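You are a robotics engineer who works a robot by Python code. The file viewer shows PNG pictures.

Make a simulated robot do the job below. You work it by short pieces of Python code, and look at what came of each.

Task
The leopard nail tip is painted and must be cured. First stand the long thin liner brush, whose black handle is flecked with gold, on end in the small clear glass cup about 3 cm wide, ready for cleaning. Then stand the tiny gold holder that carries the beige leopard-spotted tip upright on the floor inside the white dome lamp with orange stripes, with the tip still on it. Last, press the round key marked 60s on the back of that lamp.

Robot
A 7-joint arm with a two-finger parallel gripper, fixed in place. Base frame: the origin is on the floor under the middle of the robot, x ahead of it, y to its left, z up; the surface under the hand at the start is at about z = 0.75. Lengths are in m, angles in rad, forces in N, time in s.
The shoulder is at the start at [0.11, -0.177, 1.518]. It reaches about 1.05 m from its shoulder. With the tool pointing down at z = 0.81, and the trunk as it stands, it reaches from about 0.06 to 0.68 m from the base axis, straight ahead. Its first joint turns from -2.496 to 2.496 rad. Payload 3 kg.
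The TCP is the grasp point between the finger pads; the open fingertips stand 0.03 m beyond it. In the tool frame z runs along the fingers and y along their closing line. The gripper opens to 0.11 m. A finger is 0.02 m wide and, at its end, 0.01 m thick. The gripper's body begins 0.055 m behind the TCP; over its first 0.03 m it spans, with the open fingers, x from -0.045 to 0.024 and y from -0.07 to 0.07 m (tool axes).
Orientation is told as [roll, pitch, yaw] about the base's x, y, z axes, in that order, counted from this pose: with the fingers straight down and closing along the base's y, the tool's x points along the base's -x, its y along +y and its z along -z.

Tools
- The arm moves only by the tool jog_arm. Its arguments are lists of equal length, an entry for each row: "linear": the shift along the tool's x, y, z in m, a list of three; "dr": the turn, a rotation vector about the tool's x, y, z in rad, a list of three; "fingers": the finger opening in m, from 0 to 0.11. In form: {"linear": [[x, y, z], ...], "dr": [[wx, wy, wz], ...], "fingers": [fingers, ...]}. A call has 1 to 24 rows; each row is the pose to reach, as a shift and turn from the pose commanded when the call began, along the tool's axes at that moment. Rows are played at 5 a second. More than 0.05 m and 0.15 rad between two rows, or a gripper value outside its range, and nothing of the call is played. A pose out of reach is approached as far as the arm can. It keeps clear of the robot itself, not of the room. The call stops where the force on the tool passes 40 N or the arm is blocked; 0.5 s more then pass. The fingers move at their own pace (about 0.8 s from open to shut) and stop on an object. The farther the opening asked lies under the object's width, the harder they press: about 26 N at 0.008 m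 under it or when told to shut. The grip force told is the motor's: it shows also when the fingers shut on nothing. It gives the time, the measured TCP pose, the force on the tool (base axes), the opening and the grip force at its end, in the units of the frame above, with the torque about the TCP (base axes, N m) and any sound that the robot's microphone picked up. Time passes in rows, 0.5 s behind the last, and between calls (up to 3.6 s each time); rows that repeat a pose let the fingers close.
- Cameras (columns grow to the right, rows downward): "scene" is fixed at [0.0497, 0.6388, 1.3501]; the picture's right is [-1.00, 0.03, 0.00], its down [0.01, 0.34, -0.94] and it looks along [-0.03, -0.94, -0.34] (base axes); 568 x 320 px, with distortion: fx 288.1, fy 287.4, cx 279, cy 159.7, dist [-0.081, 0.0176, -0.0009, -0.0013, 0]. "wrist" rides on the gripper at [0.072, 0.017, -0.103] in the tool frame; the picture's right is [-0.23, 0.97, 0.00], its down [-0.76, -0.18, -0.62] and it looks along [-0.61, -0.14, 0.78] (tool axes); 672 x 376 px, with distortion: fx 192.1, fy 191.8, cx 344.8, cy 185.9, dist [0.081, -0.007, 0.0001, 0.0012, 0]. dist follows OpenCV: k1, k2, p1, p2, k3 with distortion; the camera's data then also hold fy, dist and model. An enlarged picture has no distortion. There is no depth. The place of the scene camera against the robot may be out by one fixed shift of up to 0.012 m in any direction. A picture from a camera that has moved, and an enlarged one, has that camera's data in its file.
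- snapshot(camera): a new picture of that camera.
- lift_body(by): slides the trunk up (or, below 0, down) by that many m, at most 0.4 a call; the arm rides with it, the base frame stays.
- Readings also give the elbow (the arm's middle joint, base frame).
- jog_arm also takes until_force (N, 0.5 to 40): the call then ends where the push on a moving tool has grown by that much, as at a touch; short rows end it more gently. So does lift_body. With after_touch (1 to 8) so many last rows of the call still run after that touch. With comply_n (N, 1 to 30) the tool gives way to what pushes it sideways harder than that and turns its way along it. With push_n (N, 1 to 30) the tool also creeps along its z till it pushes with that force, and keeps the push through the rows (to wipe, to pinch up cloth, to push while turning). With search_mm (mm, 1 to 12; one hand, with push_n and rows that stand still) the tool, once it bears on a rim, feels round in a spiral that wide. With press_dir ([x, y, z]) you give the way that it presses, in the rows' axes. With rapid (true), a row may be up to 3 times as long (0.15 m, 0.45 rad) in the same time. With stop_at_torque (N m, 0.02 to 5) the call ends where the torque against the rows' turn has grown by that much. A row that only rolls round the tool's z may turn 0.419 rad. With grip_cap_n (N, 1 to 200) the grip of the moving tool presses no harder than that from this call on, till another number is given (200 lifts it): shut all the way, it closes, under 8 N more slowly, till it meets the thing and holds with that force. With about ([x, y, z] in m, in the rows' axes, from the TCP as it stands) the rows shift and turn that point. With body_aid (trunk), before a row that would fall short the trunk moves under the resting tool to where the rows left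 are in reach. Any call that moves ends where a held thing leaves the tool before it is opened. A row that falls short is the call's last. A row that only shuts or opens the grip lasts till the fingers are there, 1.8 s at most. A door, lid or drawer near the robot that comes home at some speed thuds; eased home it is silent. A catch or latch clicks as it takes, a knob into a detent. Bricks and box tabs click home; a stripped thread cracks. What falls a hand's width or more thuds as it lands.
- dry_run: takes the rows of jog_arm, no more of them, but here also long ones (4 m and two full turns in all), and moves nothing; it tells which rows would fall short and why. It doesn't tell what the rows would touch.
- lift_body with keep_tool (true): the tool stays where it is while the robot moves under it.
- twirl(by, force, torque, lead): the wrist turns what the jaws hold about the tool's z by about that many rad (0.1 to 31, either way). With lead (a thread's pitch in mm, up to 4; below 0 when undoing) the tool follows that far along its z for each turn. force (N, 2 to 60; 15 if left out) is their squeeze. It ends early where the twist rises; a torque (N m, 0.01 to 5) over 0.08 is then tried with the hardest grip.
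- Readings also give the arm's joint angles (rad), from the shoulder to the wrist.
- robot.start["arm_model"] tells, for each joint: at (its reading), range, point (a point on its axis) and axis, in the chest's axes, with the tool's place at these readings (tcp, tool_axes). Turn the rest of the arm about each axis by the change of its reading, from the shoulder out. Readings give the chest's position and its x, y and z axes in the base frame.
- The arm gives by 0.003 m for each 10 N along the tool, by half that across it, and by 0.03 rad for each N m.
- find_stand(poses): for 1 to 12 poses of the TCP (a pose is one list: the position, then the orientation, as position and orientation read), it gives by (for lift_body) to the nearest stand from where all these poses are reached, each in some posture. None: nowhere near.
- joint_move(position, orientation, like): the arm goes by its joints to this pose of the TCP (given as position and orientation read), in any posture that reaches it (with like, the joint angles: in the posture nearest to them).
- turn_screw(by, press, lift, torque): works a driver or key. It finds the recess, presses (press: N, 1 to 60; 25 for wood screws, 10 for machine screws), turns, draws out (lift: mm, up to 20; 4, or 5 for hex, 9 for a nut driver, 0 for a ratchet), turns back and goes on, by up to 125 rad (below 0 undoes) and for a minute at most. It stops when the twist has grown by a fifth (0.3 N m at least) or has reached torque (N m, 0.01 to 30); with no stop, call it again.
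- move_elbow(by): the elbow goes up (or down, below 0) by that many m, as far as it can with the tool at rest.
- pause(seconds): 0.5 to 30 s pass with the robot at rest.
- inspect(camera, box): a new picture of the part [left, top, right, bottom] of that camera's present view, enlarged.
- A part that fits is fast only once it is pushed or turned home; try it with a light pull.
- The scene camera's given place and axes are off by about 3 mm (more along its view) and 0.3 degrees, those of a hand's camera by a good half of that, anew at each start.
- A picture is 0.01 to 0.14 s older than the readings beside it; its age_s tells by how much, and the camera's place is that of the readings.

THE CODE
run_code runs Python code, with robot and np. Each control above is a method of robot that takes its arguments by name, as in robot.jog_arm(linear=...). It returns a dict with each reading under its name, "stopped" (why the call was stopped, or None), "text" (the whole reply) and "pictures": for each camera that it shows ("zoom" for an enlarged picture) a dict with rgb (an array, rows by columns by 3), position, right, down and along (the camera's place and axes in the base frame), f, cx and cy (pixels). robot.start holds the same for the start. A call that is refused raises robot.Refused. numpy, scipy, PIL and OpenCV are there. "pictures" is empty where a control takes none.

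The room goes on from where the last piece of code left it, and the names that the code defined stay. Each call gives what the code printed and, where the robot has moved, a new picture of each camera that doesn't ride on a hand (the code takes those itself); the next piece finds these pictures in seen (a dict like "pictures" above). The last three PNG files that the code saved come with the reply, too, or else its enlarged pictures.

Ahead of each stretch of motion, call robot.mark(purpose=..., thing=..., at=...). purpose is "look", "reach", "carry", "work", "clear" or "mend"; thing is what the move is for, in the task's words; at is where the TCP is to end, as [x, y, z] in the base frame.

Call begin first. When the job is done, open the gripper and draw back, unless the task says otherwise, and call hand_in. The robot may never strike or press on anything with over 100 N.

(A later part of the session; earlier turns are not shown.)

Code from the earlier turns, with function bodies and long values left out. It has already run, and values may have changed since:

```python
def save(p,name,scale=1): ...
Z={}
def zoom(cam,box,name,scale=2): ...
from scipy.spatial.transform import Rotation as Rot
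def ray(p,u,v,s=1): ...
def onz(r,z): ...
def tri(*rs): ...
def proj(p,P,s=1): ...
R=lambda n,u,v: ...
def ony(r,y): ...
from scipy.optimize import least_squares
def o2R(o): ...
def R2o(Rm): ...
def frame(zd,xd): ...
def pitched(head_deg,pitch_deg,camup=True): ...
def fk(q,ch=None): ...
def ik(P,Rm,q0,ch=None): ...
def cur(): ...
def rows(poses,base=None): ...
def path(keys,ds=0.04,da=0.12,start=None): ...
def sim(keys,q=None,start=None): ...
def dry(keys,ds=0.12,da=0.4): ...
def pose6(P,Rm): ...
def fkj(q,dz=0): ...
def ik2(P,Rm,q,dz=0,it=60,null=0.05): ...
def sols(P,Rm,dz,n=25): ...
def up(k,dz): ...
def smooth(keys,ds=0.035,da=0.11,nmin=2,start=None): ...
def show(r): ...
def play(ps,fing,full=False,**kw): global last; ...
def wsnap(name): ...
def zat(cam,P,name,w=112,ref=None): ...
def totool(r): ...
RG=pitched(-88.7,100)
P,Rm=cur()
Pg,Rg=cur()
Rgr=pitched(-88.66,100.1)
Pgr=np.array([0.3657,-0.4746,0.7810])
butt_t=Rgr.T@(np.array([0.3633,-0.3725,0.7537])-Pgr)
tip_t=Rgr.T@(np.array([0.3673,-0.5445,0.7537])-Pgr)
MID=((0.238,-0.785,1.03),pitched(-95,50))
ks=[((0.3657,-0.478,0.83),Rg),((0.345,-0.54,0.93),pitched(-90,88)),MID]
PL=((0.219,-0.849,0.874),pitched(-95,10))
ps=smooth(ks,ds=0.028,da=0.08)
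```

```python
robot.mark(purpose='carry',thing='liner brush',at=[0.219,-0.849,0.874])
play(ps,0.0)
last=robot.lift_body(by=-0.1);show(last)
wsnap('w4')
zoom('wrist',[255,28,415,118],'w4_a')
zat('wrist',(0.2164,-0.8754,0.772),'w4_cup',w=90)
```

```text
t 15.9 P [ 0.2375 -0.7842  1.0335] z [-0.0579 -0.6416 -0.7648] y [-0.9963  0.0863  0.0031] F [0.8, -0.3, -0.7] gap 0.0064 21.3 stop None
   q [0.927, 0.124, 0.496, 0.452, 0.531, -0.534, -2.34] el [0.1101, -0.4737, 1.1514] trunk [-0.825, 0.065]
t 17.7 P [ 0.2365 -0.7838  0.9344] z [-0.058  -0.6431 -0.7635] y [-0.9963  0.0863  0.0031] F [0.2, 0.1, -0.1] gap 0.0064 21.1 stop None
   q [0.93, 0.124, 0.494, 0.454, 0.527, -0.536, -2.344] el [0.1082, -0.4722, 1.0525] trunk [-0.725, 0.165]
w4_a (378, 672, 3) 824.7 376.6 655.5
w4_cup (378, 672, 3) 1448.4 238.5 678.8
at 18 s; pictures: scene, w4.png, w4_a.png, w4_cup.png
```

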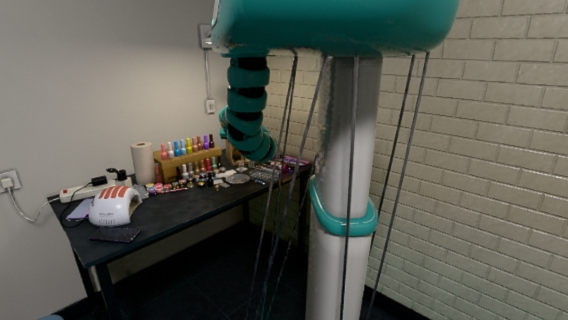

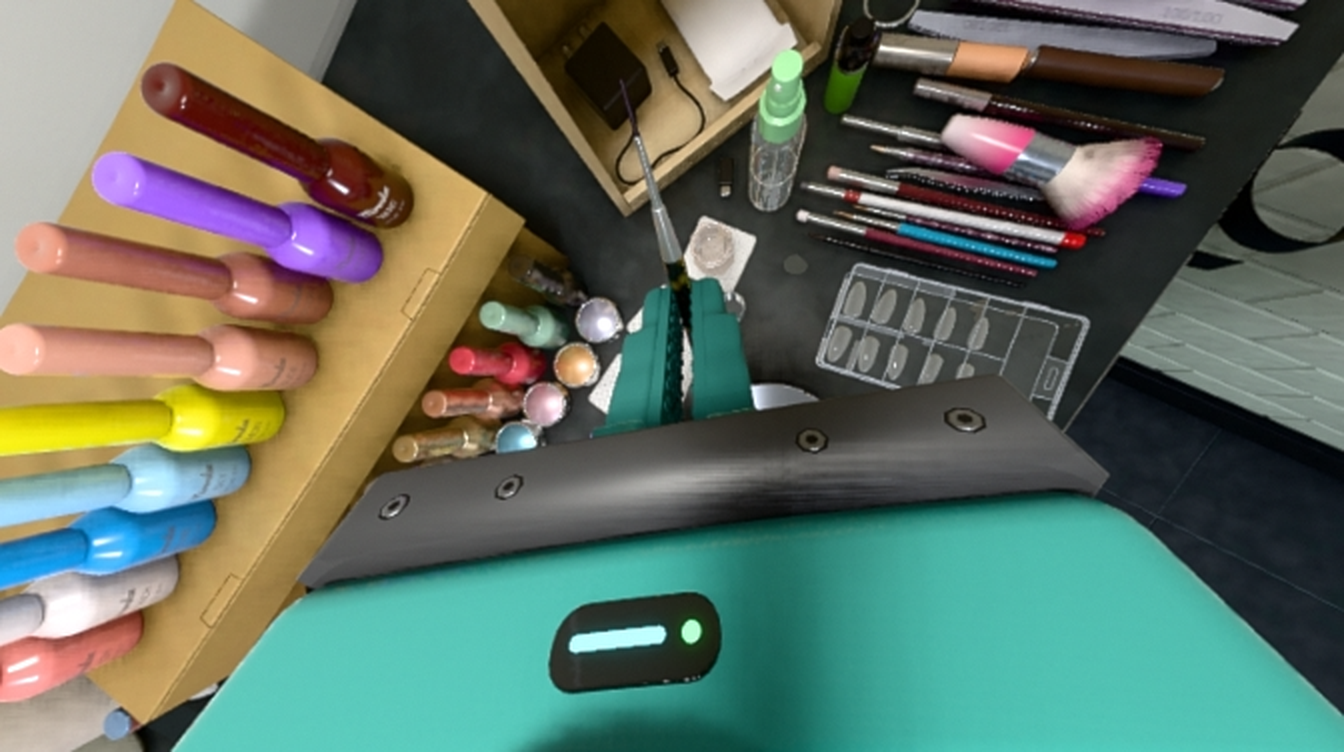

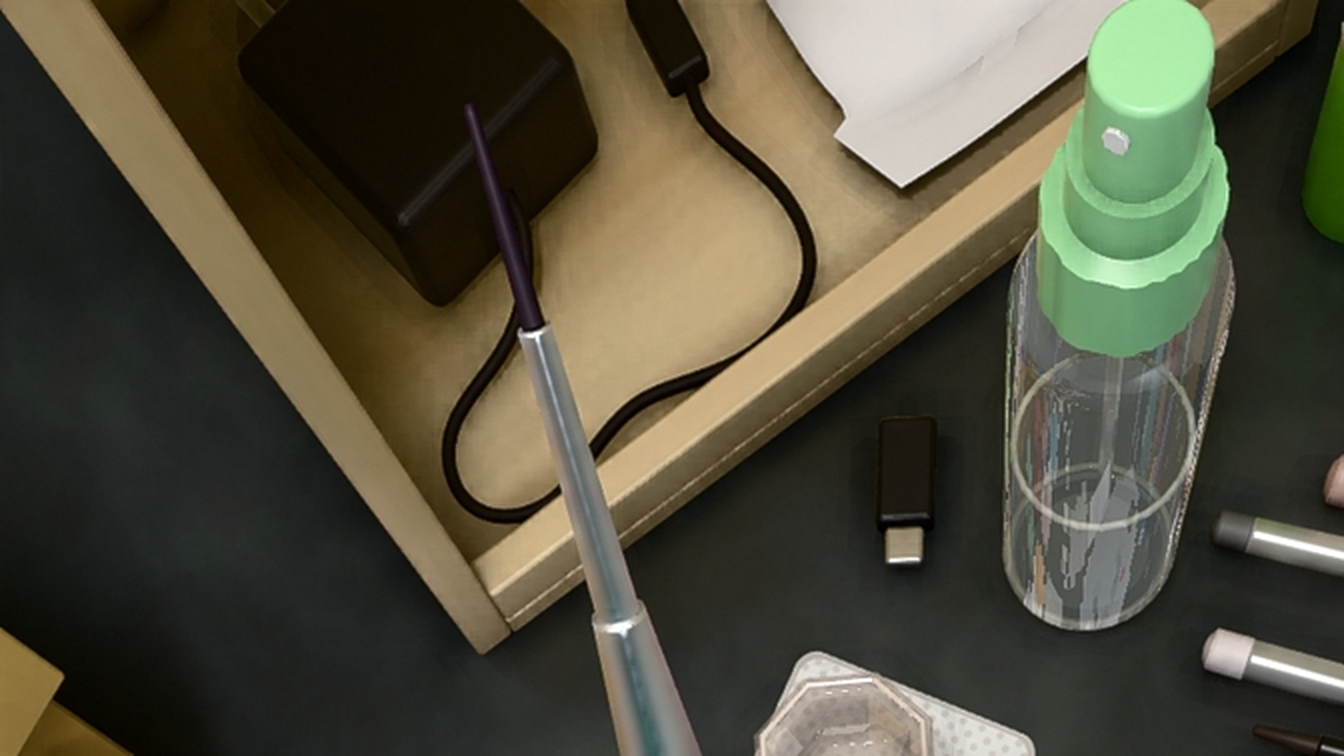

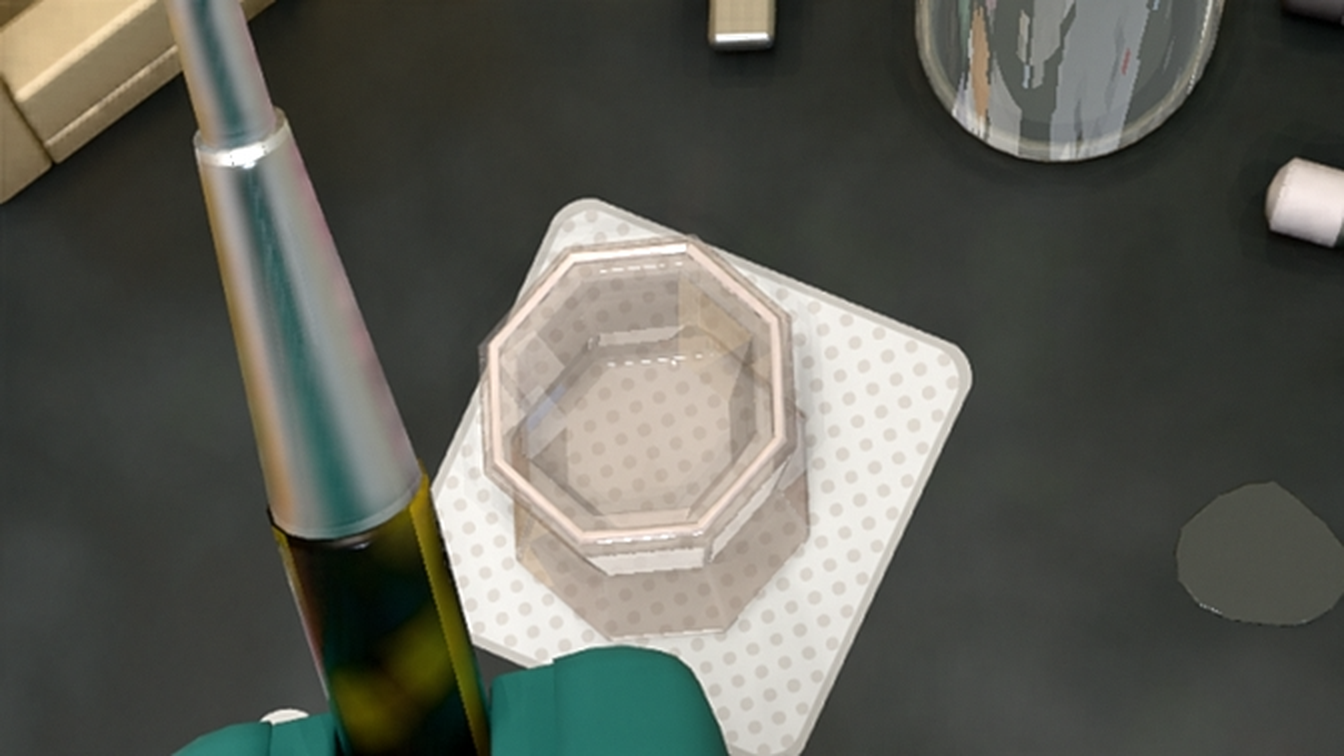

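```python
rim=np.array([(573,256),(688,246),(775,322),(780,436),(699,531),(584,537),(495,464),(493,352)])
c=rim.mean(0);print(c)
print('rim tri',tri(R('w4_cup',*c),R('s_cup',598,258)))
for z in (0.780,0.7815,0.783):
    pts=np.array([onz(R('w4_cup',*p),z) for p in rim]);print(z,pts.mean(0),np.linalg.norm(pts-pts.mean(0),axis=1))
print('floor',tri(R('w4_cup',648,437),R('s_cup',600,322)))
for z in (0.765,0.767,0.769): print(z,onz(R('w4_cup',648,437),z),onz(R('w4_cup',568,440),z),onz(R('w4_cup',730,430),z),onz(R('w4_cup',652,361),z))
print('pad corner',tri(R('w4_cup',968,362),R('s_cup',771,391)))
print('crate',tri(R('w4_a',484,654),R('w_cup',541,487)),tri(R('w4_a',484,654),R('s_cup',342,310)))
print('rim vertex w/ first wrist view')
for uv in [(402,113),(622,110)]:
    for p in rim[[5,6,7,0]]:
        P_,e=tri(R('w_cup2',*uv),R('w4_cup',*p))
        if e[0]<0.003: print(uv,p,P_,e[0])
print('spray',tri(R('w4_a',1150,50),R('s_crate',545,331)))
zat('scene',(0.2164,-0.8754,0.82),'s4',w=80)
```

```text
[635.875 393.   ]
rim tri (array([ 0.2182, -0.8717,  0.7846]), [0.0022511103735293587, 0.002251110373529323])
0.78 [ 0.2204 -0.8731  0.78  ] [0.0151 0.015  0.0149 0.0149 0.0151 0.0148 0.0152 0.0148]
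0.7815 [ 0.2204 -0.8725  0.7815] [0.015  0.0149 0.0148 0.0148 0.015  0.0147 0.0151 0.0147]
0.783 [ 0.2205 -0.872   0.783 ] [0.0149 0.0149 0.0148 0.0147 0.0149 0.0146 0.015  0.0146]
floor (array([ 0.2183, -0.8723,  0.7699]), [0.0020819829407812923, 0.0020819829407813296])
0.765 [ 0.2203 -0.8737  0.765 ] [ 0.2283 -0.8759  0.765 ] [ 0.2121 -0.8718  0.765 ] [ 0.2179 -0.8811  0.765 ]
0.767 [ 0.2203 -0.873   0.767 ] [ 0.2282 -0.8752  0.767 ] [ 0.2122 -0.8711  0.767 ] [ 0.2179 -0.8804  0.767 ]
0.769 [ 0.2203 -0.8723  0.769 ] [ 0.2282 -0.8745  0.769 ] [ 0.2123 -0.8705  0.769 ] [ 0.218  -0.8797  0.769 ]
pad corner (array([ 0.1835, -0.876 ,  0.752 ]), [0.0025082526450837432, 0.0025082526450837138])
crate (array([ 0.2811, -0.9239,  0.7542]), [0.0003144314896962289, 0.00031443148969624417]) (array([ 0.2797, -0.9243,  0.7538]), [0.001693944802776753, 0.0016939448027767279])
rim vertex w/ first wrist view
(402, 113) [495 464] [ 0.2351 -0.8615  0.8084] 0.0013955740562274625
(402, 113) [493 352] [ 0.232  -0.8786  0.7855] 0.0006690559088843648
(402, 113) [573 256] [ 0.2238 -0.9009  0.7508] 0.0011710238774544517
(622, 110) [495 464] [ 0.2345 -0.8682  0.785 ] 0.0008776571013149922
(622, 110) [573 256] [ 0.2219 -0.913   0.7167] 0.001590899029621273
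spray (array([ 0.164 , -0.9095,  0.8699]), [0.002165270061663889, 0.002165270061663886])
s4 (319, 568, 3) 2026.1 559.6 182.3
at 18 s; pictures: s4.png
```

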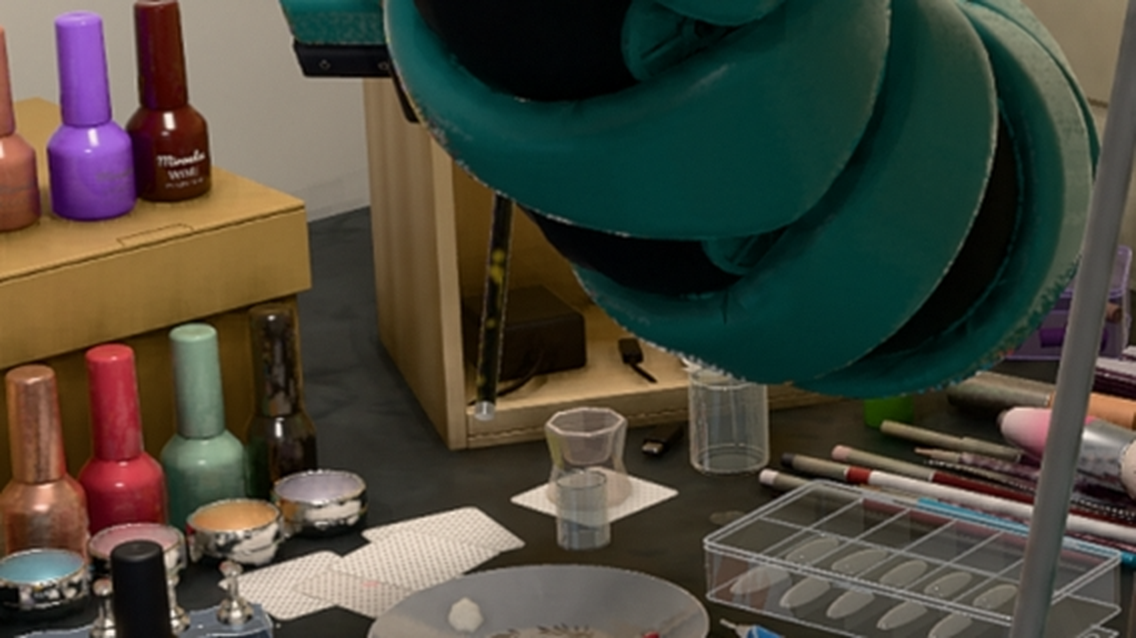

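```python
s=robot.snapshot(camera='wrist');print(s['text']);print(s.keys())
def cam2tool(p):
    A=np.column_stack([p['right'],p['down'],p['along']]);return A
p=s['pictures']['wrist'];P,Rm=cur()
print(Rm.T@(p['position']-P),Rm.T@cam2tool(p))
for n in ['w_br','w1','w1_a','w1_b','w2','w2_a','w3_a','w3_b','w4','w4_a','w4_cup']:
    print(n,Z[n]['position'],Z[n]['along'])
p=robot.start['pictures'];print(p.keys())
P0=np.array(robot.start['position']);Rs=o2R(robot.start['orientation']);print(Rs.T@(Z['w_br']['position']-P0),Rs.T@cam2tool(Z['w_br']))
print(Rg.T@(Z['w3_a']['position']-Pg),Rg.T@cam2tool(Z['w3_a']))
save(Z['w2_a'],'w2_a.png',2)
```

```text
taken
dict_keys(['stopped', 'text', 'taken', 'pictures'])
[ 0.0731  0.0167 -0.103 ] [[-0.2277 -0.7601 -0.6085]
 [ 0.9737 -0.177  -0.1433]
 [ 0.0013 -0.6252  0.7805]]
w_br [ 0.298  -0.6496  1.121 ] [ 0.6074 -0.1393 -0.7821]
w1 [ 0.351  -0.5796  0.9415] [ 0.1255  0.7339 -0.6676]
w1_a [ 0.351  -0.5796  0.9415] [ 0.1255  0.7339 -0.6676]
w1_b [ 0.351  -0.5796  0.9415] [ 0.1255  0.7339 -0.6676]
w2 [ 0.3521 -0.5642  0.871 ] [ 0.1236  0.7372 -0.6644]
w2_a [ 0.3521 -0.5642  0.871 ] [ 0.1236  0.7372 -0.6644]
w3_a [ 0.3517 -0.565   0.8714] [ 0.1227  0.7376 -0.6641]
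w3_b [ 0.3517 -0.565   0.8714] [ 0.1227  0.7376 -0.6641]
w4 [ 0.2212 -0.7717  1.0603] [ 0.1364 -0.0513 -0.9893]
w4_a [ 0.2212 -0.7717  1.0603] [ 0.1364 -0.0513 -0.9893]
w4_cup [ 0.2212 -0.7717  1.0603] [ 0.1364 -0.0513 -0.9893]
dict_keys(['scene', 'wrist'])
[ 0.0722  0.0169 -0.1033] [[-0.2258 -0.7611 -0.6082]
 [ 0.9742 -0.1763 -0.1409]
 [-0.0001 -0.6243  0.7812]]
[ 0.0719  0.0164 -0.1058] [[-0.2279 -0.7627 -0.6054]
 [ 0.9738 -0.1787 -0.1413]
 [-0.0003 -0.6216  0.7834]]
at 18 s; pictures: w2_a.png
```

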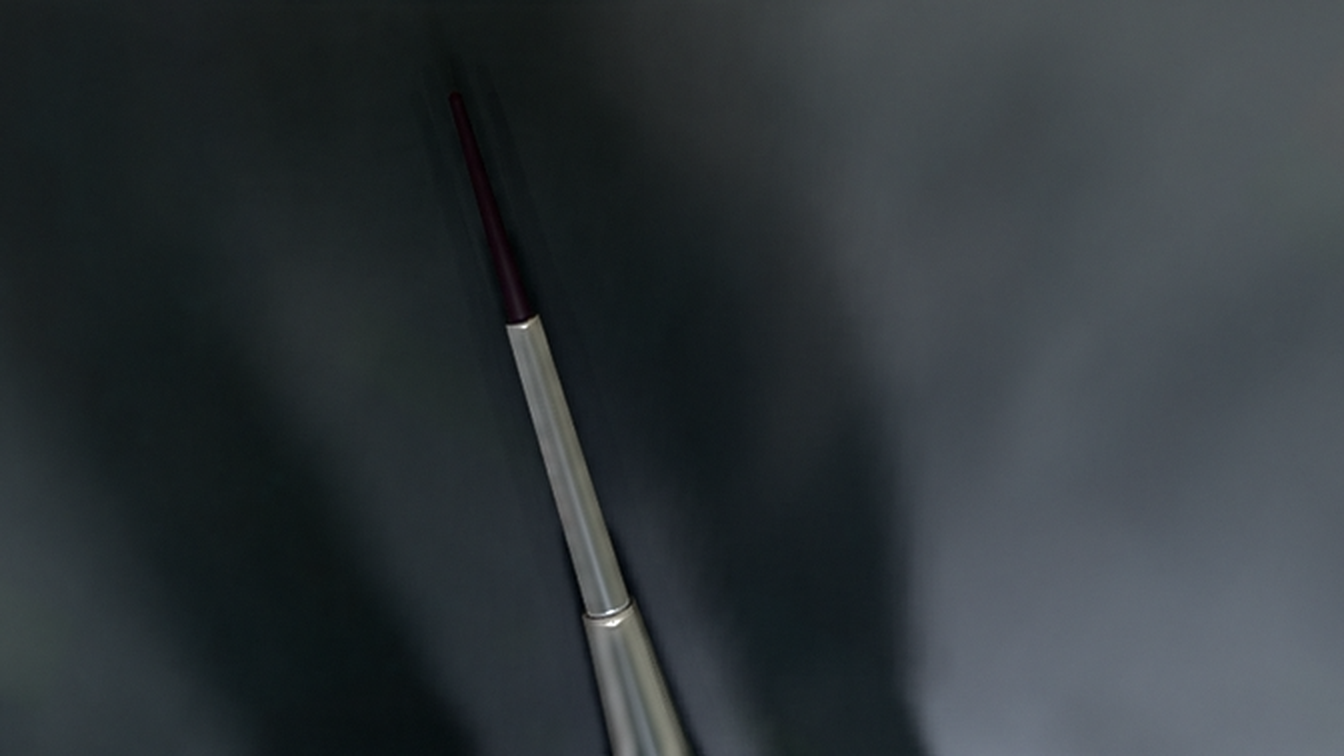

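```python
pairs=[(np.array(robot.start['position']),o2R(robot.start['orientation']),Z['w_br']),
 (np.array([0.365,-0.4893,0.8499]),o2R([-0.001,-0.172,1.593]),Z['w1']),
 (np.array([0.3657,-0.4737,0.7815]),o2R([0.001,-0.175,1.595]),Z['w2']),
 (Pg,Rg,Z['w3_a']),(np.array(last['position']),o2R(last['orientation']),Z['w4'])]
def orth(A):
    u,_,v=np.linalg.svd(A);return u@v
CT=np.array([0.0722,0.0168,-0.1033])
def updCR():
    global CR
    CR=orth(sum(Rm.T@cam2tool(p) for P,Rm,p in pairs))
updCR()
def toolof(p):
    Rm=orth(cam2tool(p))@CR.T; return np.array(p['position'])-Rm@CT,Rm
for P,Rm,p in pairs: print(toolof(p)[0]-P,Rot.from_matrix(toolof(p)[1]@Rm.T).as_rotvec())
OBS={
 'tip':[('w_br',106,482),('w1_a',400,101),('w2_a',455,94),('s_br',450,294)],
 'root':[('w_br',174,463),('w1_a',438,247),('w2_a',523,318)],
 'step':[('w_br',282,433),('w1_a',491,448),('w2_a',608,609)],
 'ferr':[('w_br',381,403),('w1_a',531,603)],
 'butt':[('w_end',806,412),('w1_b',720,676),('s_end',533,347)],
 'crate':[('w_cup',541,487),('w4_a',484,654),('s_cup',342,310)],
 'speck':[('w1_lamp',628,137),('w2_lamp',548,162),('s_open',735,359)],
 'speck2':[('w1_b',111,456),('w3_b',156,707),('s_end',150,188)],
 'rim':[('w4_cup',636,393),('s_cup',598,258)],
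 'rimv1':[('w_cup2',402,113),('w4_cup',493,352)],
 'rimv2':[('w_cup2',622,110),('w4_cup',495,464)],
 'spray':[('w4_a',1150,50),('s_crate',545,331)],
 'lampfar':[('w1_lamp',485,96),('w2_lamp',318,121),('s_open',708,311)],
 'floorfar':[('w1_lamp',475,110),('w2_lamp',303,139),('s_open',682,312)],
 'wipe':[('w_tip',91,503),('s_tip',583,249)],
 'pink':[('w_cup',1259,358),('s_cup',193,564)],
}
ZK={'crate':0.750,'speck':0.7503,'speck2':0.7503,'wipe':0.7503,'pink':0.7512,'tip':0.7537,'root':0.7537,'step':0.7537,'ferr':0.7537,'butt':0.7537}
# tool-frame points seen by the hand camera: (name,u,v,point,sigma)
def corr(p,x):
    wr=np.linalg.norm(np.array(p['position'])-[0.0497,0.6388,1.3501])>0.01
    t,r=(x[0:3],x[3:6]) if wr else (x[6:9],x[9:12])
    A=cam2tool(p);q=dict(p);q['position']=np.array(p['position'])+A@t
    B=A@Rot.from_rotvec(r).as_matrix();q['right'],q['down'],q['along']=B.T;return q
def RC(n,u,v,x=None): return ray(corr(Z[n],XC if x is None else x),u,v,2)
def fit(verbose=True):
    global XC,PTS
    names=list(OBS);X0=np.array([tri(*[R(*o) for o in OBS[n]])[0] for n in names])
    def f(x):
        res=[x[0:3]/0.0015,x[3:6]/0.003,x[6:9]/0.006,x[9:12]/0.005,[x[12]/0.0007,(x[13]-0.001)/0.0005]]
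        for i,n in enumerate(names):
            X=x[14+3*i:17+3*i]
            for o in OBS[n]:
                O,d=RC(*o,x);dist=np.linalg.norm(X-O)
                res.append(np.cross(X-O,d)/(0.0002+dist*0.0006))
            if n in ZK: res.append([(X[2]-ZK[n]-x[12])/0.0004])
        for n,u,v,pt in [('w1_b',316,269,(0.01,-0.015-x[13],0.03)),('w1_b',743,177,(0.01,0.015+x[13],0.03))]:
            P,Rm=toolof(Z[n]);O,d=RC(n,u,v,x);res.append(np.cross(P+Rm@np.array(pt)-O,d)/0.0005)
        for n,u,v in [('w3_a',470,103),('w3_a',535,327),('w3_b',558,108)]:
            P,Rm=toolof(Z[n]);O,d=RC(n,u,v,x);res.append([(Rm.T@(onz((O,d),0.7537+x[12])-P))[1]/0.0003])
        P,Rm=toolof(Z['w4']);O,d=RC('s4',484,409,x);res.append(np.cross(P+Rm@butt_t-O,d)/0.0015)
        return np.concatenate([np.ravel(r) for r in res])
    s=least_squares(f,np.r_[np.zeros(13),0.001,X0.ravel()],x_scale=0.001)
    XC=s.x[:14];PTS={n:s.x[14+3*i:17+3*i] for i,n in enumerate(names)}
    print('cost',s.cost,len(s.fun),'x',XC)
    if verbose:
        for n in names: print(n,PTS[n],np.round([1000*np.linalg.norm(np.cross(PTS[n]-RC(*o)[0],RC(*o)[1])) for o in OBS[n]],1))
fit()
print('floor',tri(RC('w4_cup',648,437),RC('s_cup',600,322)))
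P,Rm=toolof(Z['w3_a'])
print('butt_t',Rm.T@(PTS['butt']-P),'tip_t',Rm.T@(PTS['tip']-P),Rm)
```

```text
[0.0001 0.0002 0.0001] [ 0.0003 -0.0013  0.001 ]
[ 0.0008 -0.0013  0.0021] [-0.0016 -0.0002  0.0012]
[ 0.001  -0.001   0.0003] [ 0.0001 -0.0006 -0.0001]
[ 0.0004 -0.0003  0.0023] [-0.002   0.0016 -0.0009]
[ 0.0003 -0.0006  0.0004] [ 0.002  -0.0018 -0.    ]
cost 10.014219467875911 162 x [ 0.0006  0.0001 -0.0004 -0.0022  0.0015  0.0009 -0.0019  0.001  -0.0053
 -0.0007 -0.0004 -0.0003  0.0001  0.0009]
tip [ 0.3688 -0.5426  0.7537] [0.1 0.3 0.2 0.6]
root [ 0.3685 -0.5304  0.7538] [0.1 0.2 0.1]
step [ 0.3681 -0.511   0.7538] [0.2 0.3 0.1]
ferr [ 0.3675 -0.4936  0.7537] [0.3 0.1]
butt [ 0.3645 -0.3687  0.754 ] [0.4 0.4 0.8]
crate [ 0.2814 -0.9252  0.7501] [0.4 0.3 0.8]
speck [ 0.6024 -0.4518  0.7503] [0.2 0.2 0.1]
speck2 [ 0.4335 -0.4237  0.7502] [0.5 0.5 0.4]
rim [ 0.2195 -0.8711  0.7827] [0.  0.2]
rimv1 [ 0.2318 -0.8795  0.782 ] [0. 0.]
rimv2 [ 0.2343 -0.8689  0.7816] [0.3 0.2]
spray [ 0.1652 -0.908   0.8693] [0.  0.1]
lampfar [ 0.6179 -0.4723  0.7534] [0.3 0.2 0.3]
floorfar [ 0.6231 -0.4699  0.7543] [0.  0.1 0.3]
wipe [ 0.3151 -0.6696  0.7504] [0.1 0.4]
pink [ 0.294  -0.7822  0.7512] [0.  0.3]
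floor (array([ 0.2195, -0.8716,  0.768 ]), [5.079409845475649e-05, 5.0794098454752436e-05])
butt_t [-0.1002 -0.0009  0.0466] tip_t [ 0.0711 -0.0013  0.0163] [[ 0.0217 -0.9997 -0.0075]
 [-0.9843 -0.0227  0.175 ]
 [-0.1752  0.0036 -0.9845]]
at 18 s; pictures: none, as the robot has not moved
```

```python
def cur():
    return toolof(robot.snapshot(camera='wrist')['pictures']['wrist'])
def show(r):
    p=robot.snapshot(camera='wrist')['pictures']['wrist']
    pairs.append((np.array(r['position']),o2R(r['orientation']),{k:v for k,v in p.items() if k!='rgb'}))
    P,Rm=toolof(p)
    print('t',r['time_s'],'P',P,'read',r['position'],'z',Rm[:,2],'y',Rm[:,1],'F',r['contact_force'],'gap',r['finger_gap'],r['gripper_force'],'stop',r['stopped'])
    print('   q',r['joint angles'],'el',r['elbow'],'trunk',r['trunk travel left (down, up)'])
butt_t=np.array([-0.1002,0,0.0466]);bdir=np.array([0.9845,0,-0.175]);bdir/=np.linalg.norm(bdir)
CUP=np.array([0.2195,-0.8713,0.768])
RP=pitched(-95,np.degrees(np.arctan2(0.175,0.9845)))
def tcp_for(b,Rm=RP): return np.array(b)-Rm@butt_t
def brush():
    P,Rm=cur();u=Rm@bdir;print('butt',P+Rm@butt_t,'tilt deg x,y',np.degrees(u[:2]))
ps=smooth([(tcp_for(CUP+[0,0.002,0.038]),pitched(-95,14)),(tcp_for(CUP+[0,0,0.024]),RP)],ds=0.015,da=0.07)
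print(len(ps),[np.round(p+r@butt_t,3) for p,r in ps])
l,d=rows(ps);print(robot.dry_run(linear=l,dr=d,fingers=[0.0]*len(l))['text'])
robot.mark(purpose='carry',thing='liner brush',at=list(map(float,tcp_for(CUP))))
play(ps,0.0);brush()
wsnap('w5');zoom('wrist',[255,28,415,118],'w5_a')
zat('scene',(0.2164,-0.8754,0.82),'s5',w=70)
```

```text
12 [array([ 0.239, -0.748,  0.833]), array([ 0.236, -0.759,  0.83 ]), array([ 0.233, -0.773,  0.828]), array([ 0.231, -0.787,  0.825]), array([ 0.228, -0.801,  0.822]), array([ 0.226, -0.814,  0.818]), array([ 0.224, -0.827,  0.815]), array([ 0.222, -0.839,  0.812]), array([ 0.221, -0.85 ,  0.808]), array([ 0.22 , -0.859,  0.805]), array([ 0.22 , -0.866,  0.801]), array([ 0.219, -0.871,  0.792])]
every row is in reach
t 20.6 P [ 0.2216 -0.8427  0.8987] read [0.2225, -0.8418, 0.8978] z [-0.0827 -0.9815 -0.1729] y [-0.9965  0.0841 -0.0009] F [-0.8, 0.7, 0.9] gap 0.0064 21.0 stop None
   q [0.614, 0.049, 0.449, 0.307, -0.511, -0.258, -1.642] el [0.1198, -0.4307, 0.9578] trunk [-0.725, 0.165]
butt [ 0.2193 -0.8711  0.792 ] tilt deg x,y [-0.0394  0.1272]
w5_a (378, 672, 3) 824.7 376.6 655.5
s5 (319, 568, 3) 2324.3 599.9 185.2
at 21 s; pictures: scene, w5.png, w5_a.png, s5.png
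```

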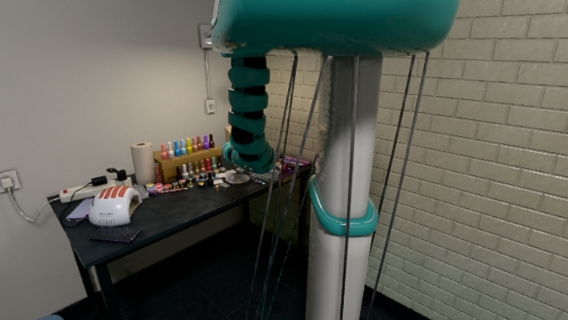

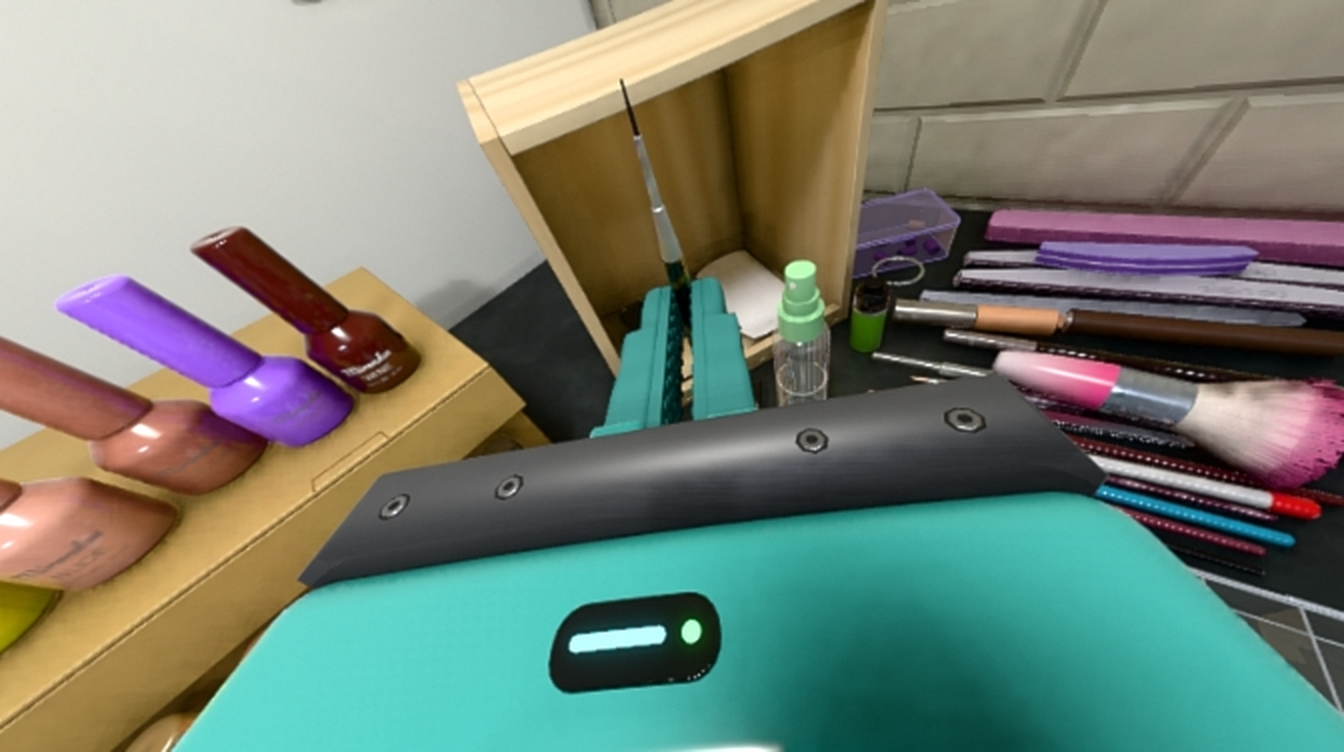

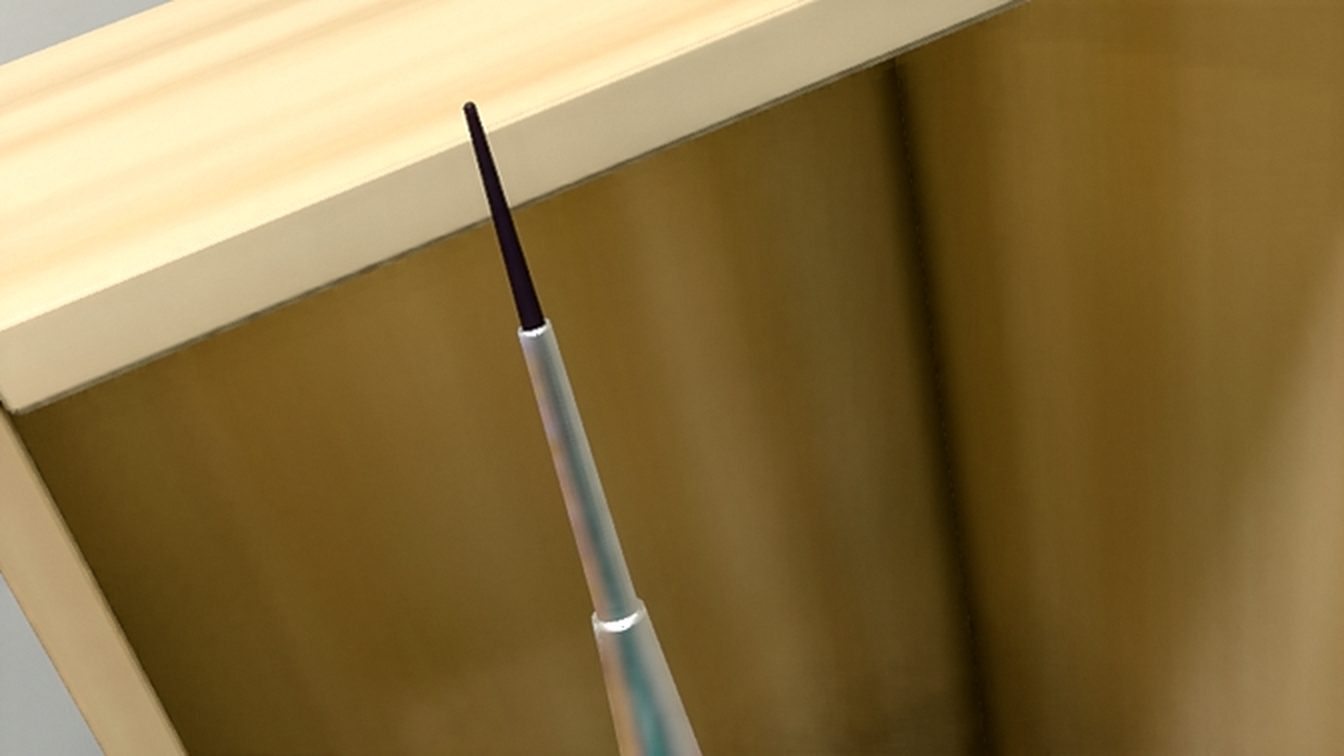

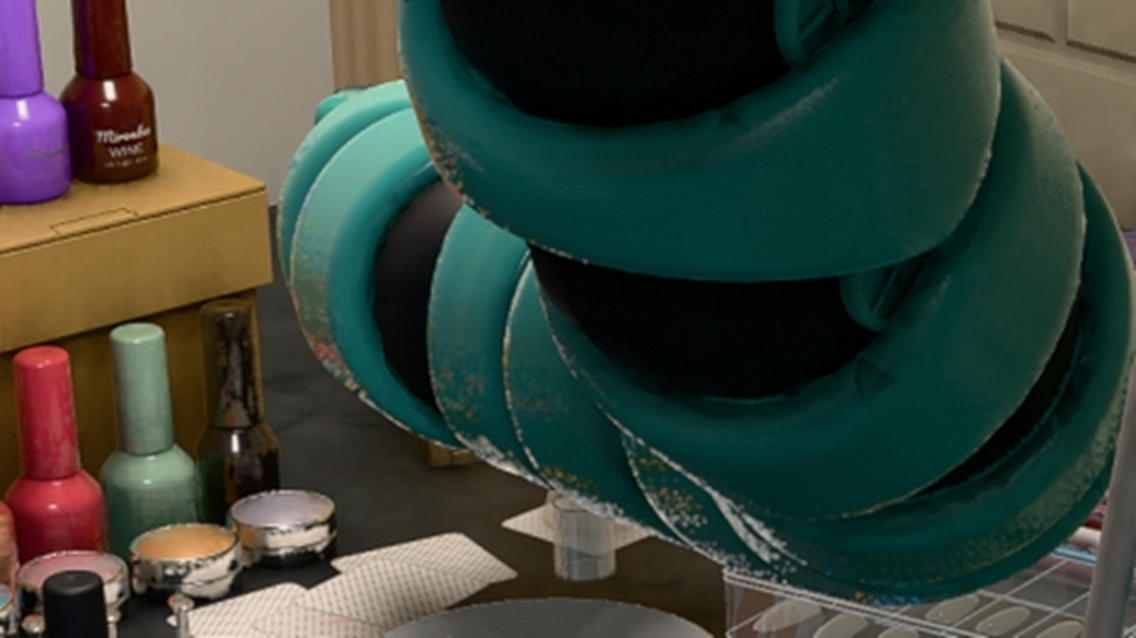

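```python
zoom('wrist',[270,115,430,205],'w5_b')
n=np.cross(RC('w5_a',469,103)[1],RC('w5_b',558,108)[1]);n/=np.linalg.norm(n);print('plane normal',n,np.degrees(n[2]))
ps=smooth([(tcp_for(CUP+[0,0,0.004]),RP)],ds=0.005)
play(ps,0.0,until_force=3.0);brush()
if last['stopped'] is None:
    P,Rm=cur();b0=(P+Rm@butt_t)[2]
    ps=[(tcp_for([CUP[0],CUP[1],b0-0.0004*k]),RP) for k in range(1,25)]
    play(ps,0.0,until_force=1.5,full=True);brush()
zoom('wrist',[255,28,415,118],'w6_a')
```

```text
w5_b (378, 672, 3) 811.1 315.3 296.7
plane normal [0.9981 0.061  0.0033] 0.18750145316977088
t 22.1 P [ 0.2231 -0.8427  0.8775] read [0.2235, -0.8407, 0.8781] z [-0.0845 -0.9813 -0.1729] y [-0.9963  0.0858 -0.0002] F [0.6, 0.3, 1.1] gap 0.0064 20.9 stop None
   q [0.59, 0.054, 0.428, 0.283, -0.607, -0.241, -1.567] el [0.1273, -0.427, 0.947] trunk [-0.725, 0.165]
butt [ 0.2207 -0.8711  0.7708] tilt deg x,y [-0.0027  0.1232]
time_s: 25.9
position: [0.2225, -0.8426, 0.8725]
orientation: [0.0, 1.399, 1.478]
contact_force: [-0.1, 0.6, 2.5]
moment: [-0.1, 0.02, 0.01]
finger_gap: 0.0064
gripper_force: 21.4
joint angles: [0.581, 0.058, 0.422, 0.274, -0.639, -0.241, -1.541]
elbow: [0.1345, -0.4283, 0.9471]
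joints allow a turn about the tool's z of: [5.061, -1.745]
trunk travel left (down, up): [-0.724, 0.166]
chest position: [-0.0015, -0.0022, 1.3308]
chest axes: [[1.0, 0.0, -0.0003], [0.0, 1.0, 0.0025], [0.0003, -0.0025, 1.0]]
stopped in row 17: the force on the tool changed by as much as was asked; the commanded pose now lies on the row's line, as far along as the tool got
t 25.9 P [ 0.2213 -0.8431  0.8723] read [0.2225, -0.8426, 0.8725] z [-0.0915 -0.9809 -0.1717] y [-0.9957  0.0928  0.0004] F [-0.1, 0.6, 2.5] gap 0.0064 21.4 stop stopped in row 17: the force on the tool changed by as much as was asked; the commanded pose now lies on the row's line, as far along as the tool got
   q [0.581, 0.058, 0.422, 0.274, -0.639, -0.241, -1.541] el [0.1345, -0.4283, 0.9471] trunk [-0.724, 0.166]
butt [ 0.2186 -0.8717  0.7656] tilt deg x,y [0.0403 0.1872]
w6_a (378, 672, 3) 824.7 376.6 655.5
at 26 s; pictures: scene, w5_b.png, w6_a.png
```

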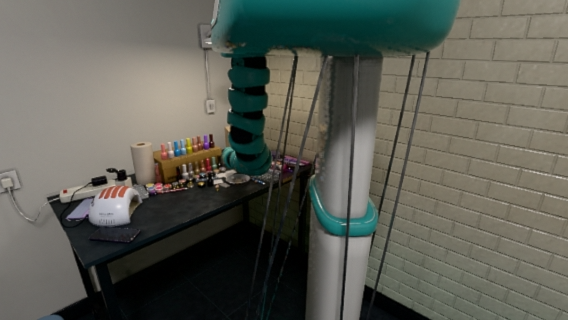

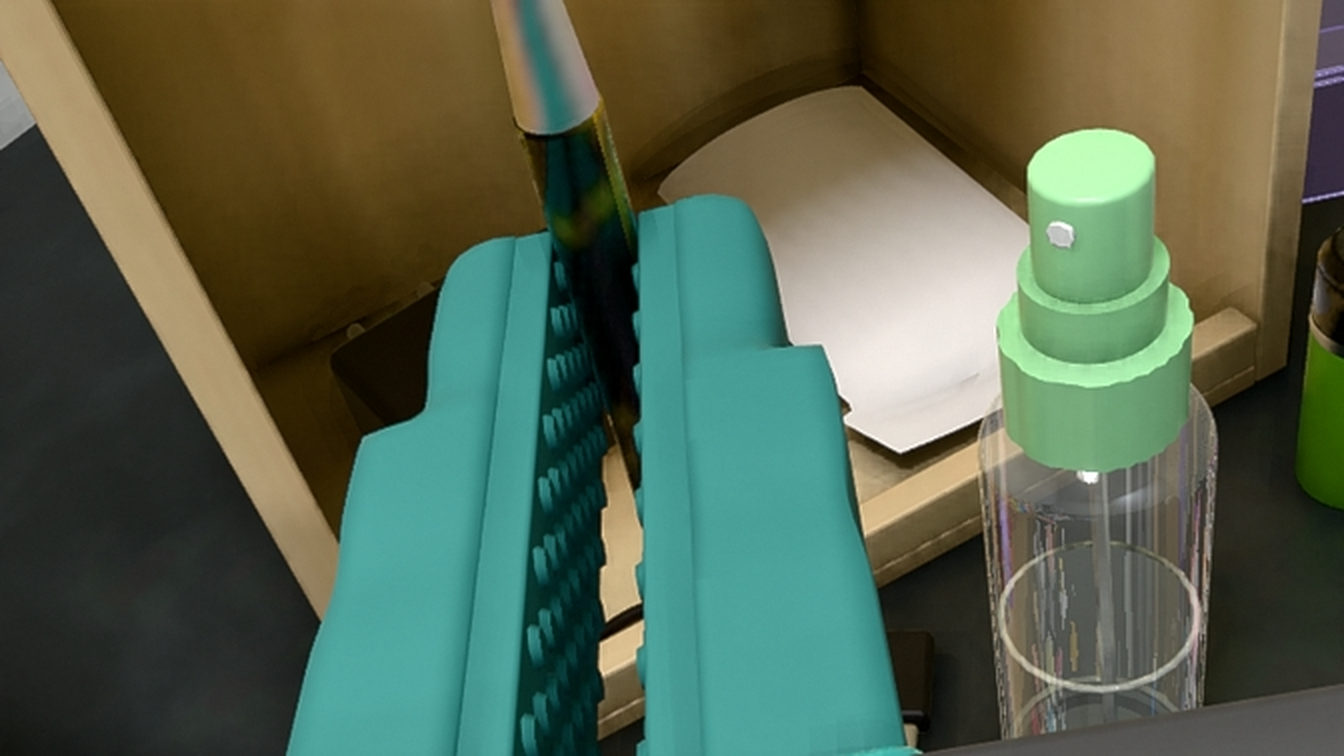

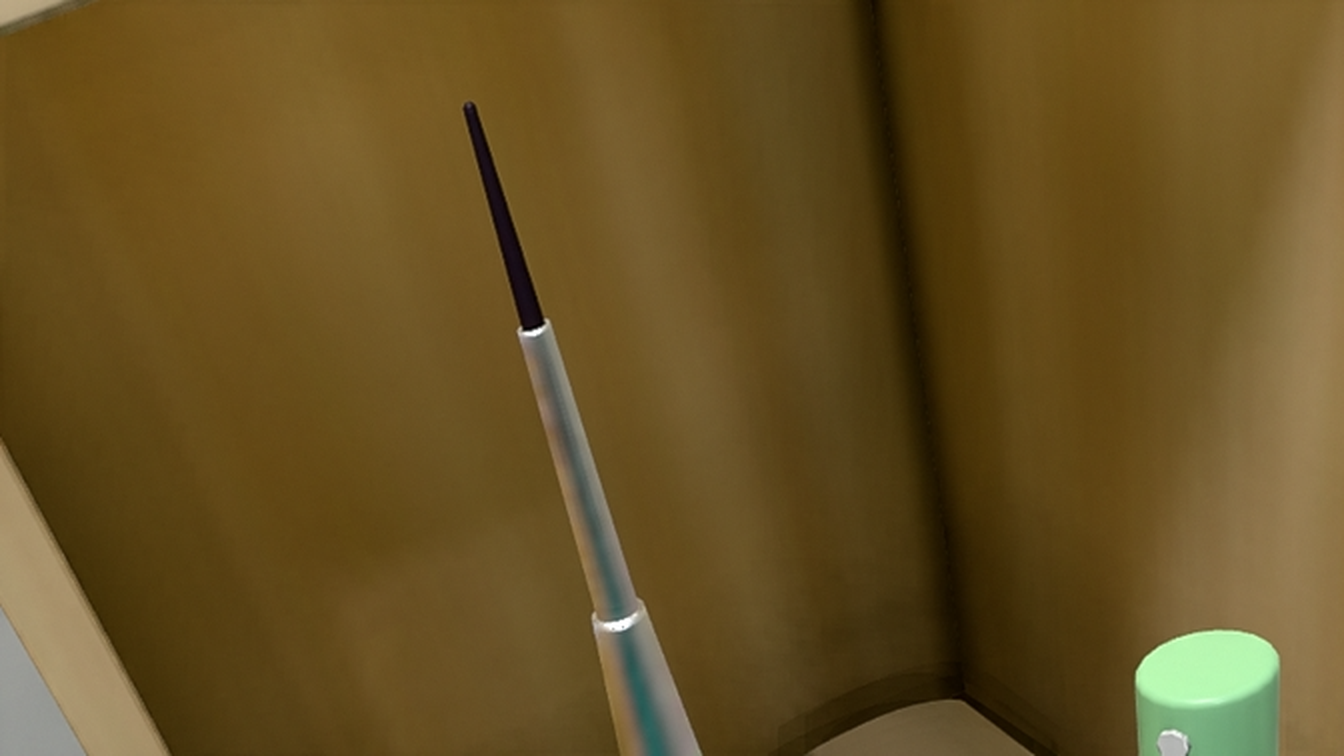

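```python
Pc,Rc=cur()
robot.mark(purpose='clear',thing='liner brush',at=list(map(float,Pc)))
last=robot.jog_arm(linear=[[0,0,0]]*3,dr=[[0,0,0]]*3,fingers=[0.0105]*3);print(last['text']);show(last)
zoom('wrist',[255,28,415,118],'w7_a');zoom('wrist',[270,115,430,205],'w7_b')
```

```text
time_s: 28.2
position: [0.2219, -0.843, 0.8729]
orientation: [0.007, 1.397, 1.485]
contact_force: [-0.3, 0.5, 0.6]
mean force: [-0.12, -0.01, 0.66]
moment: [-0.04, -0.01, 0.02]
finger_gap: 0.0103
gripper_force: 0.1
joint angles: [0.583, 0.058, 0.424, 0.274, -0.635, -0.239, -1.543]
elbow: [0.1345, -0.4283, 0.9471]
joints allow a turn about the tool's z of: [5.061, -1.745]
trunk travel left (down, up): [-0.724, 0.166]
chest position: [-0.0014, -0.0025, 1.3308]
chest axes: [[1.0, 0.0, -0.0004], [0.0, 1.0, 0.0027], [0.0004, -0.0027, 1.0]]
t 28.2 P [ 0.2216 -0.8439  0.8727] read [0.2219, -0.843, 0.8729] z [-0.0928 -0.9806 -0.1728] y [-0.9956  0.0939  0.0014] F [-0.3, 0.5, 0.6] gap 0.0103 0.1 stop None
   q [0.583, 0.058, 0.424, 0.274, -0.635, -0.239, -1.543] el [0.1345, -0.4283, 0.9471] trunk [-0.724, 0.166]
w7_a (378, 672, 3) 824.7 376.6 655.5
w7_b (378, 672, 3) 811.1 315.3 296.7
at 28 s; pictures: scene, w7_a.png, w7_b.png
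```

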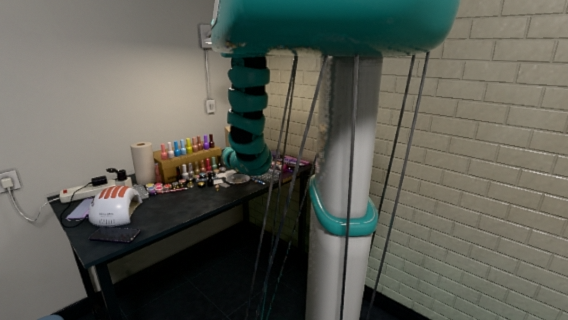

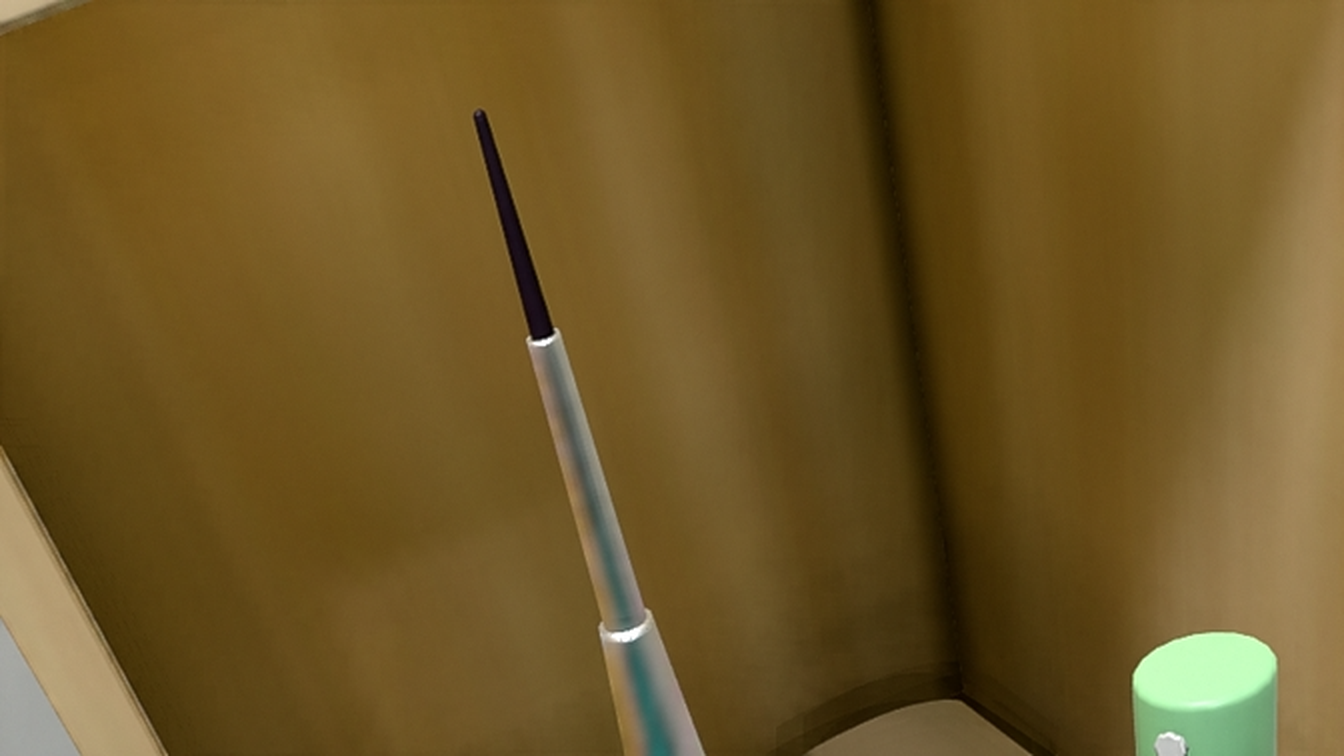

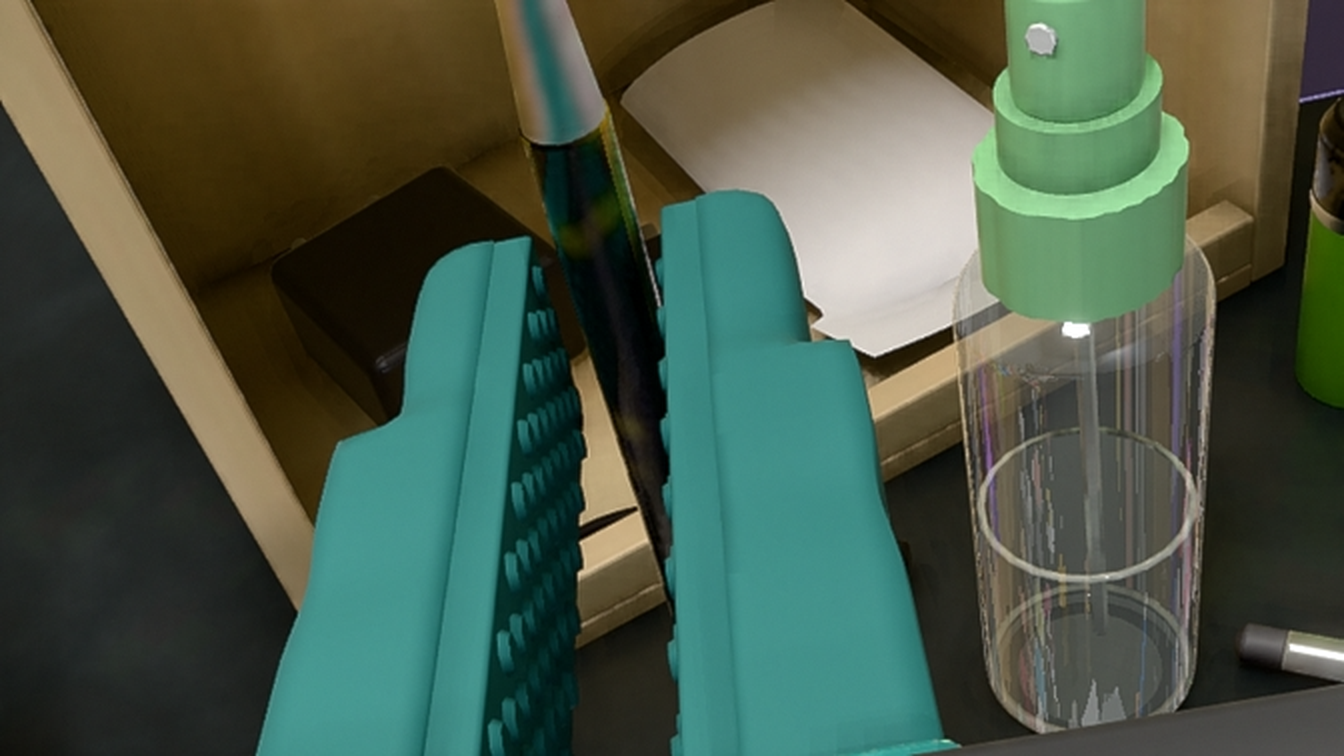

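```python
from scipy.interpolate import splprep, splev
def curve(pts,n=400):
    t,_=splprep(np.array(pts,float).T,s=0,k=2);return np.array(splev(np.linspace(0,1,n),t)).T
sc=curve([(497,575),(484,520),(478,460),(482,390),(495,335),(515,283),(545,235),(575,200),(600,181),(625,173),(660,193),(685,240),(700,280),(708,311)])
srs=[RC('s_open',*p) for p in sc]
for uv in [(485,96),(440,148),(413,195),(402,250),(410,310),(440,368),(480,412),(540,456),(600,486),(660,513),(720,536)]:
    r=RC('w1_lamp',*uv)
    sd=np.array([np.dot(s[0]-r[0],np.cross(r[1],s[1])) for s in srs])
    ix=np.where(np.sign(sd[1:])!=np.sign(sd[:-1]))[0]
    print(uv,[tri(r,srs[i])[0] for i in ix])
print('floor edge',[onz(RC('w1_lamp',*uv),0.7543) for uv in [(475,110),(600,214),(720,297),(830,364),(950,428)]])
print('floor back',[onz(RC('w2_lamp',*uv),0.7543) for uv in [(170,443),(330,490),(500,518),(680,535),(830,535)]])
print('holder',onz(RC('s_tip',557,422),0.7505))
print('nail',[onz(RC('w_tip',*p),0.772) for p in [(516,272),(525,348),(760,155),(780,308),(802,240),(518,310)]])
```

```text
(485, 96) [array([ 0.6741, -0.45  ,  0.7141]), array([ 0.6176, -0.4727,  0.754 ])]
(440, 148) [array([ 0.6706, -0.4504,  0.736 ]), array([ 0.6186, -0.4714,  0.7696])]
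(413, 195) [array([ 0.6644, -0.4501,  0.754 ]), array([ 0.6192, -0.4688,  0.7813])]
(402, 250) [array([ 0.6551, -0.4478,  0.7722]), array([ 0.6192, -0.4634,  0.7922])]
(410, 310) [array([ 0.6421, -0.4444,  0.79  ]), array([ 0.6195, -0.4549,  0.8018])]
(440, 368) [array([ 0.6268, -0.4398,  0.8055]), array([ 0.6211, -0.4427,  0.8084])]
(480, 412) []
(540, 456) []
(600, 486) [array([ 0.6138, -0.4042,  0.8181]), array([ 0.6011, -0.4127,  0.8242])]
(660, 513) [array([ 0.6125, -0.3888,  0.8179]), array([ 0.5928, -0.4033,  0.8275])]
(720, 536) [array([ 0.6105, -0.3729,  0.8172]), array([ 0.5849, -0.3934,  0.8297])]
floor edge [array([ 0.6231, -0.4699,  0.7543]), array([ 0.6267, -0.4335,  0.7543]), array([ 0.625 , -0.3967,  0.7543]), array([ 0.6196, -0.36  ,  0.7543]), array([ 0.6087, -0.317 ,  0.7543])]
floor back [array([ 0.7855, -0.3884,  0.7543]), array([ 0.7869, -0.3565,  0.7543]), array([ 0.7711, -0.3288,  0.7543]), array([ 0.7421, -0.3039,  0.7543]), array([ 0.7055, -0.2913,  0.7543])]
holder [ 0.3074 -0.6003  0.7505]
nail [array([ 0.3044, -0.616 ,  0.772 ]), array([ 0.3113, -0.6161,  0.772 ]), array([ 0.3005, -0.5882,  0.772 ]), array([ 0.3143, -0.5872,  0.772 ]), array([ 0.3088, -0.5843,  0.772 ]), array([ 0.3077, -0.6163,  0.772 ])]
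at 28 s; pictures: none, as the robot has not moved
```

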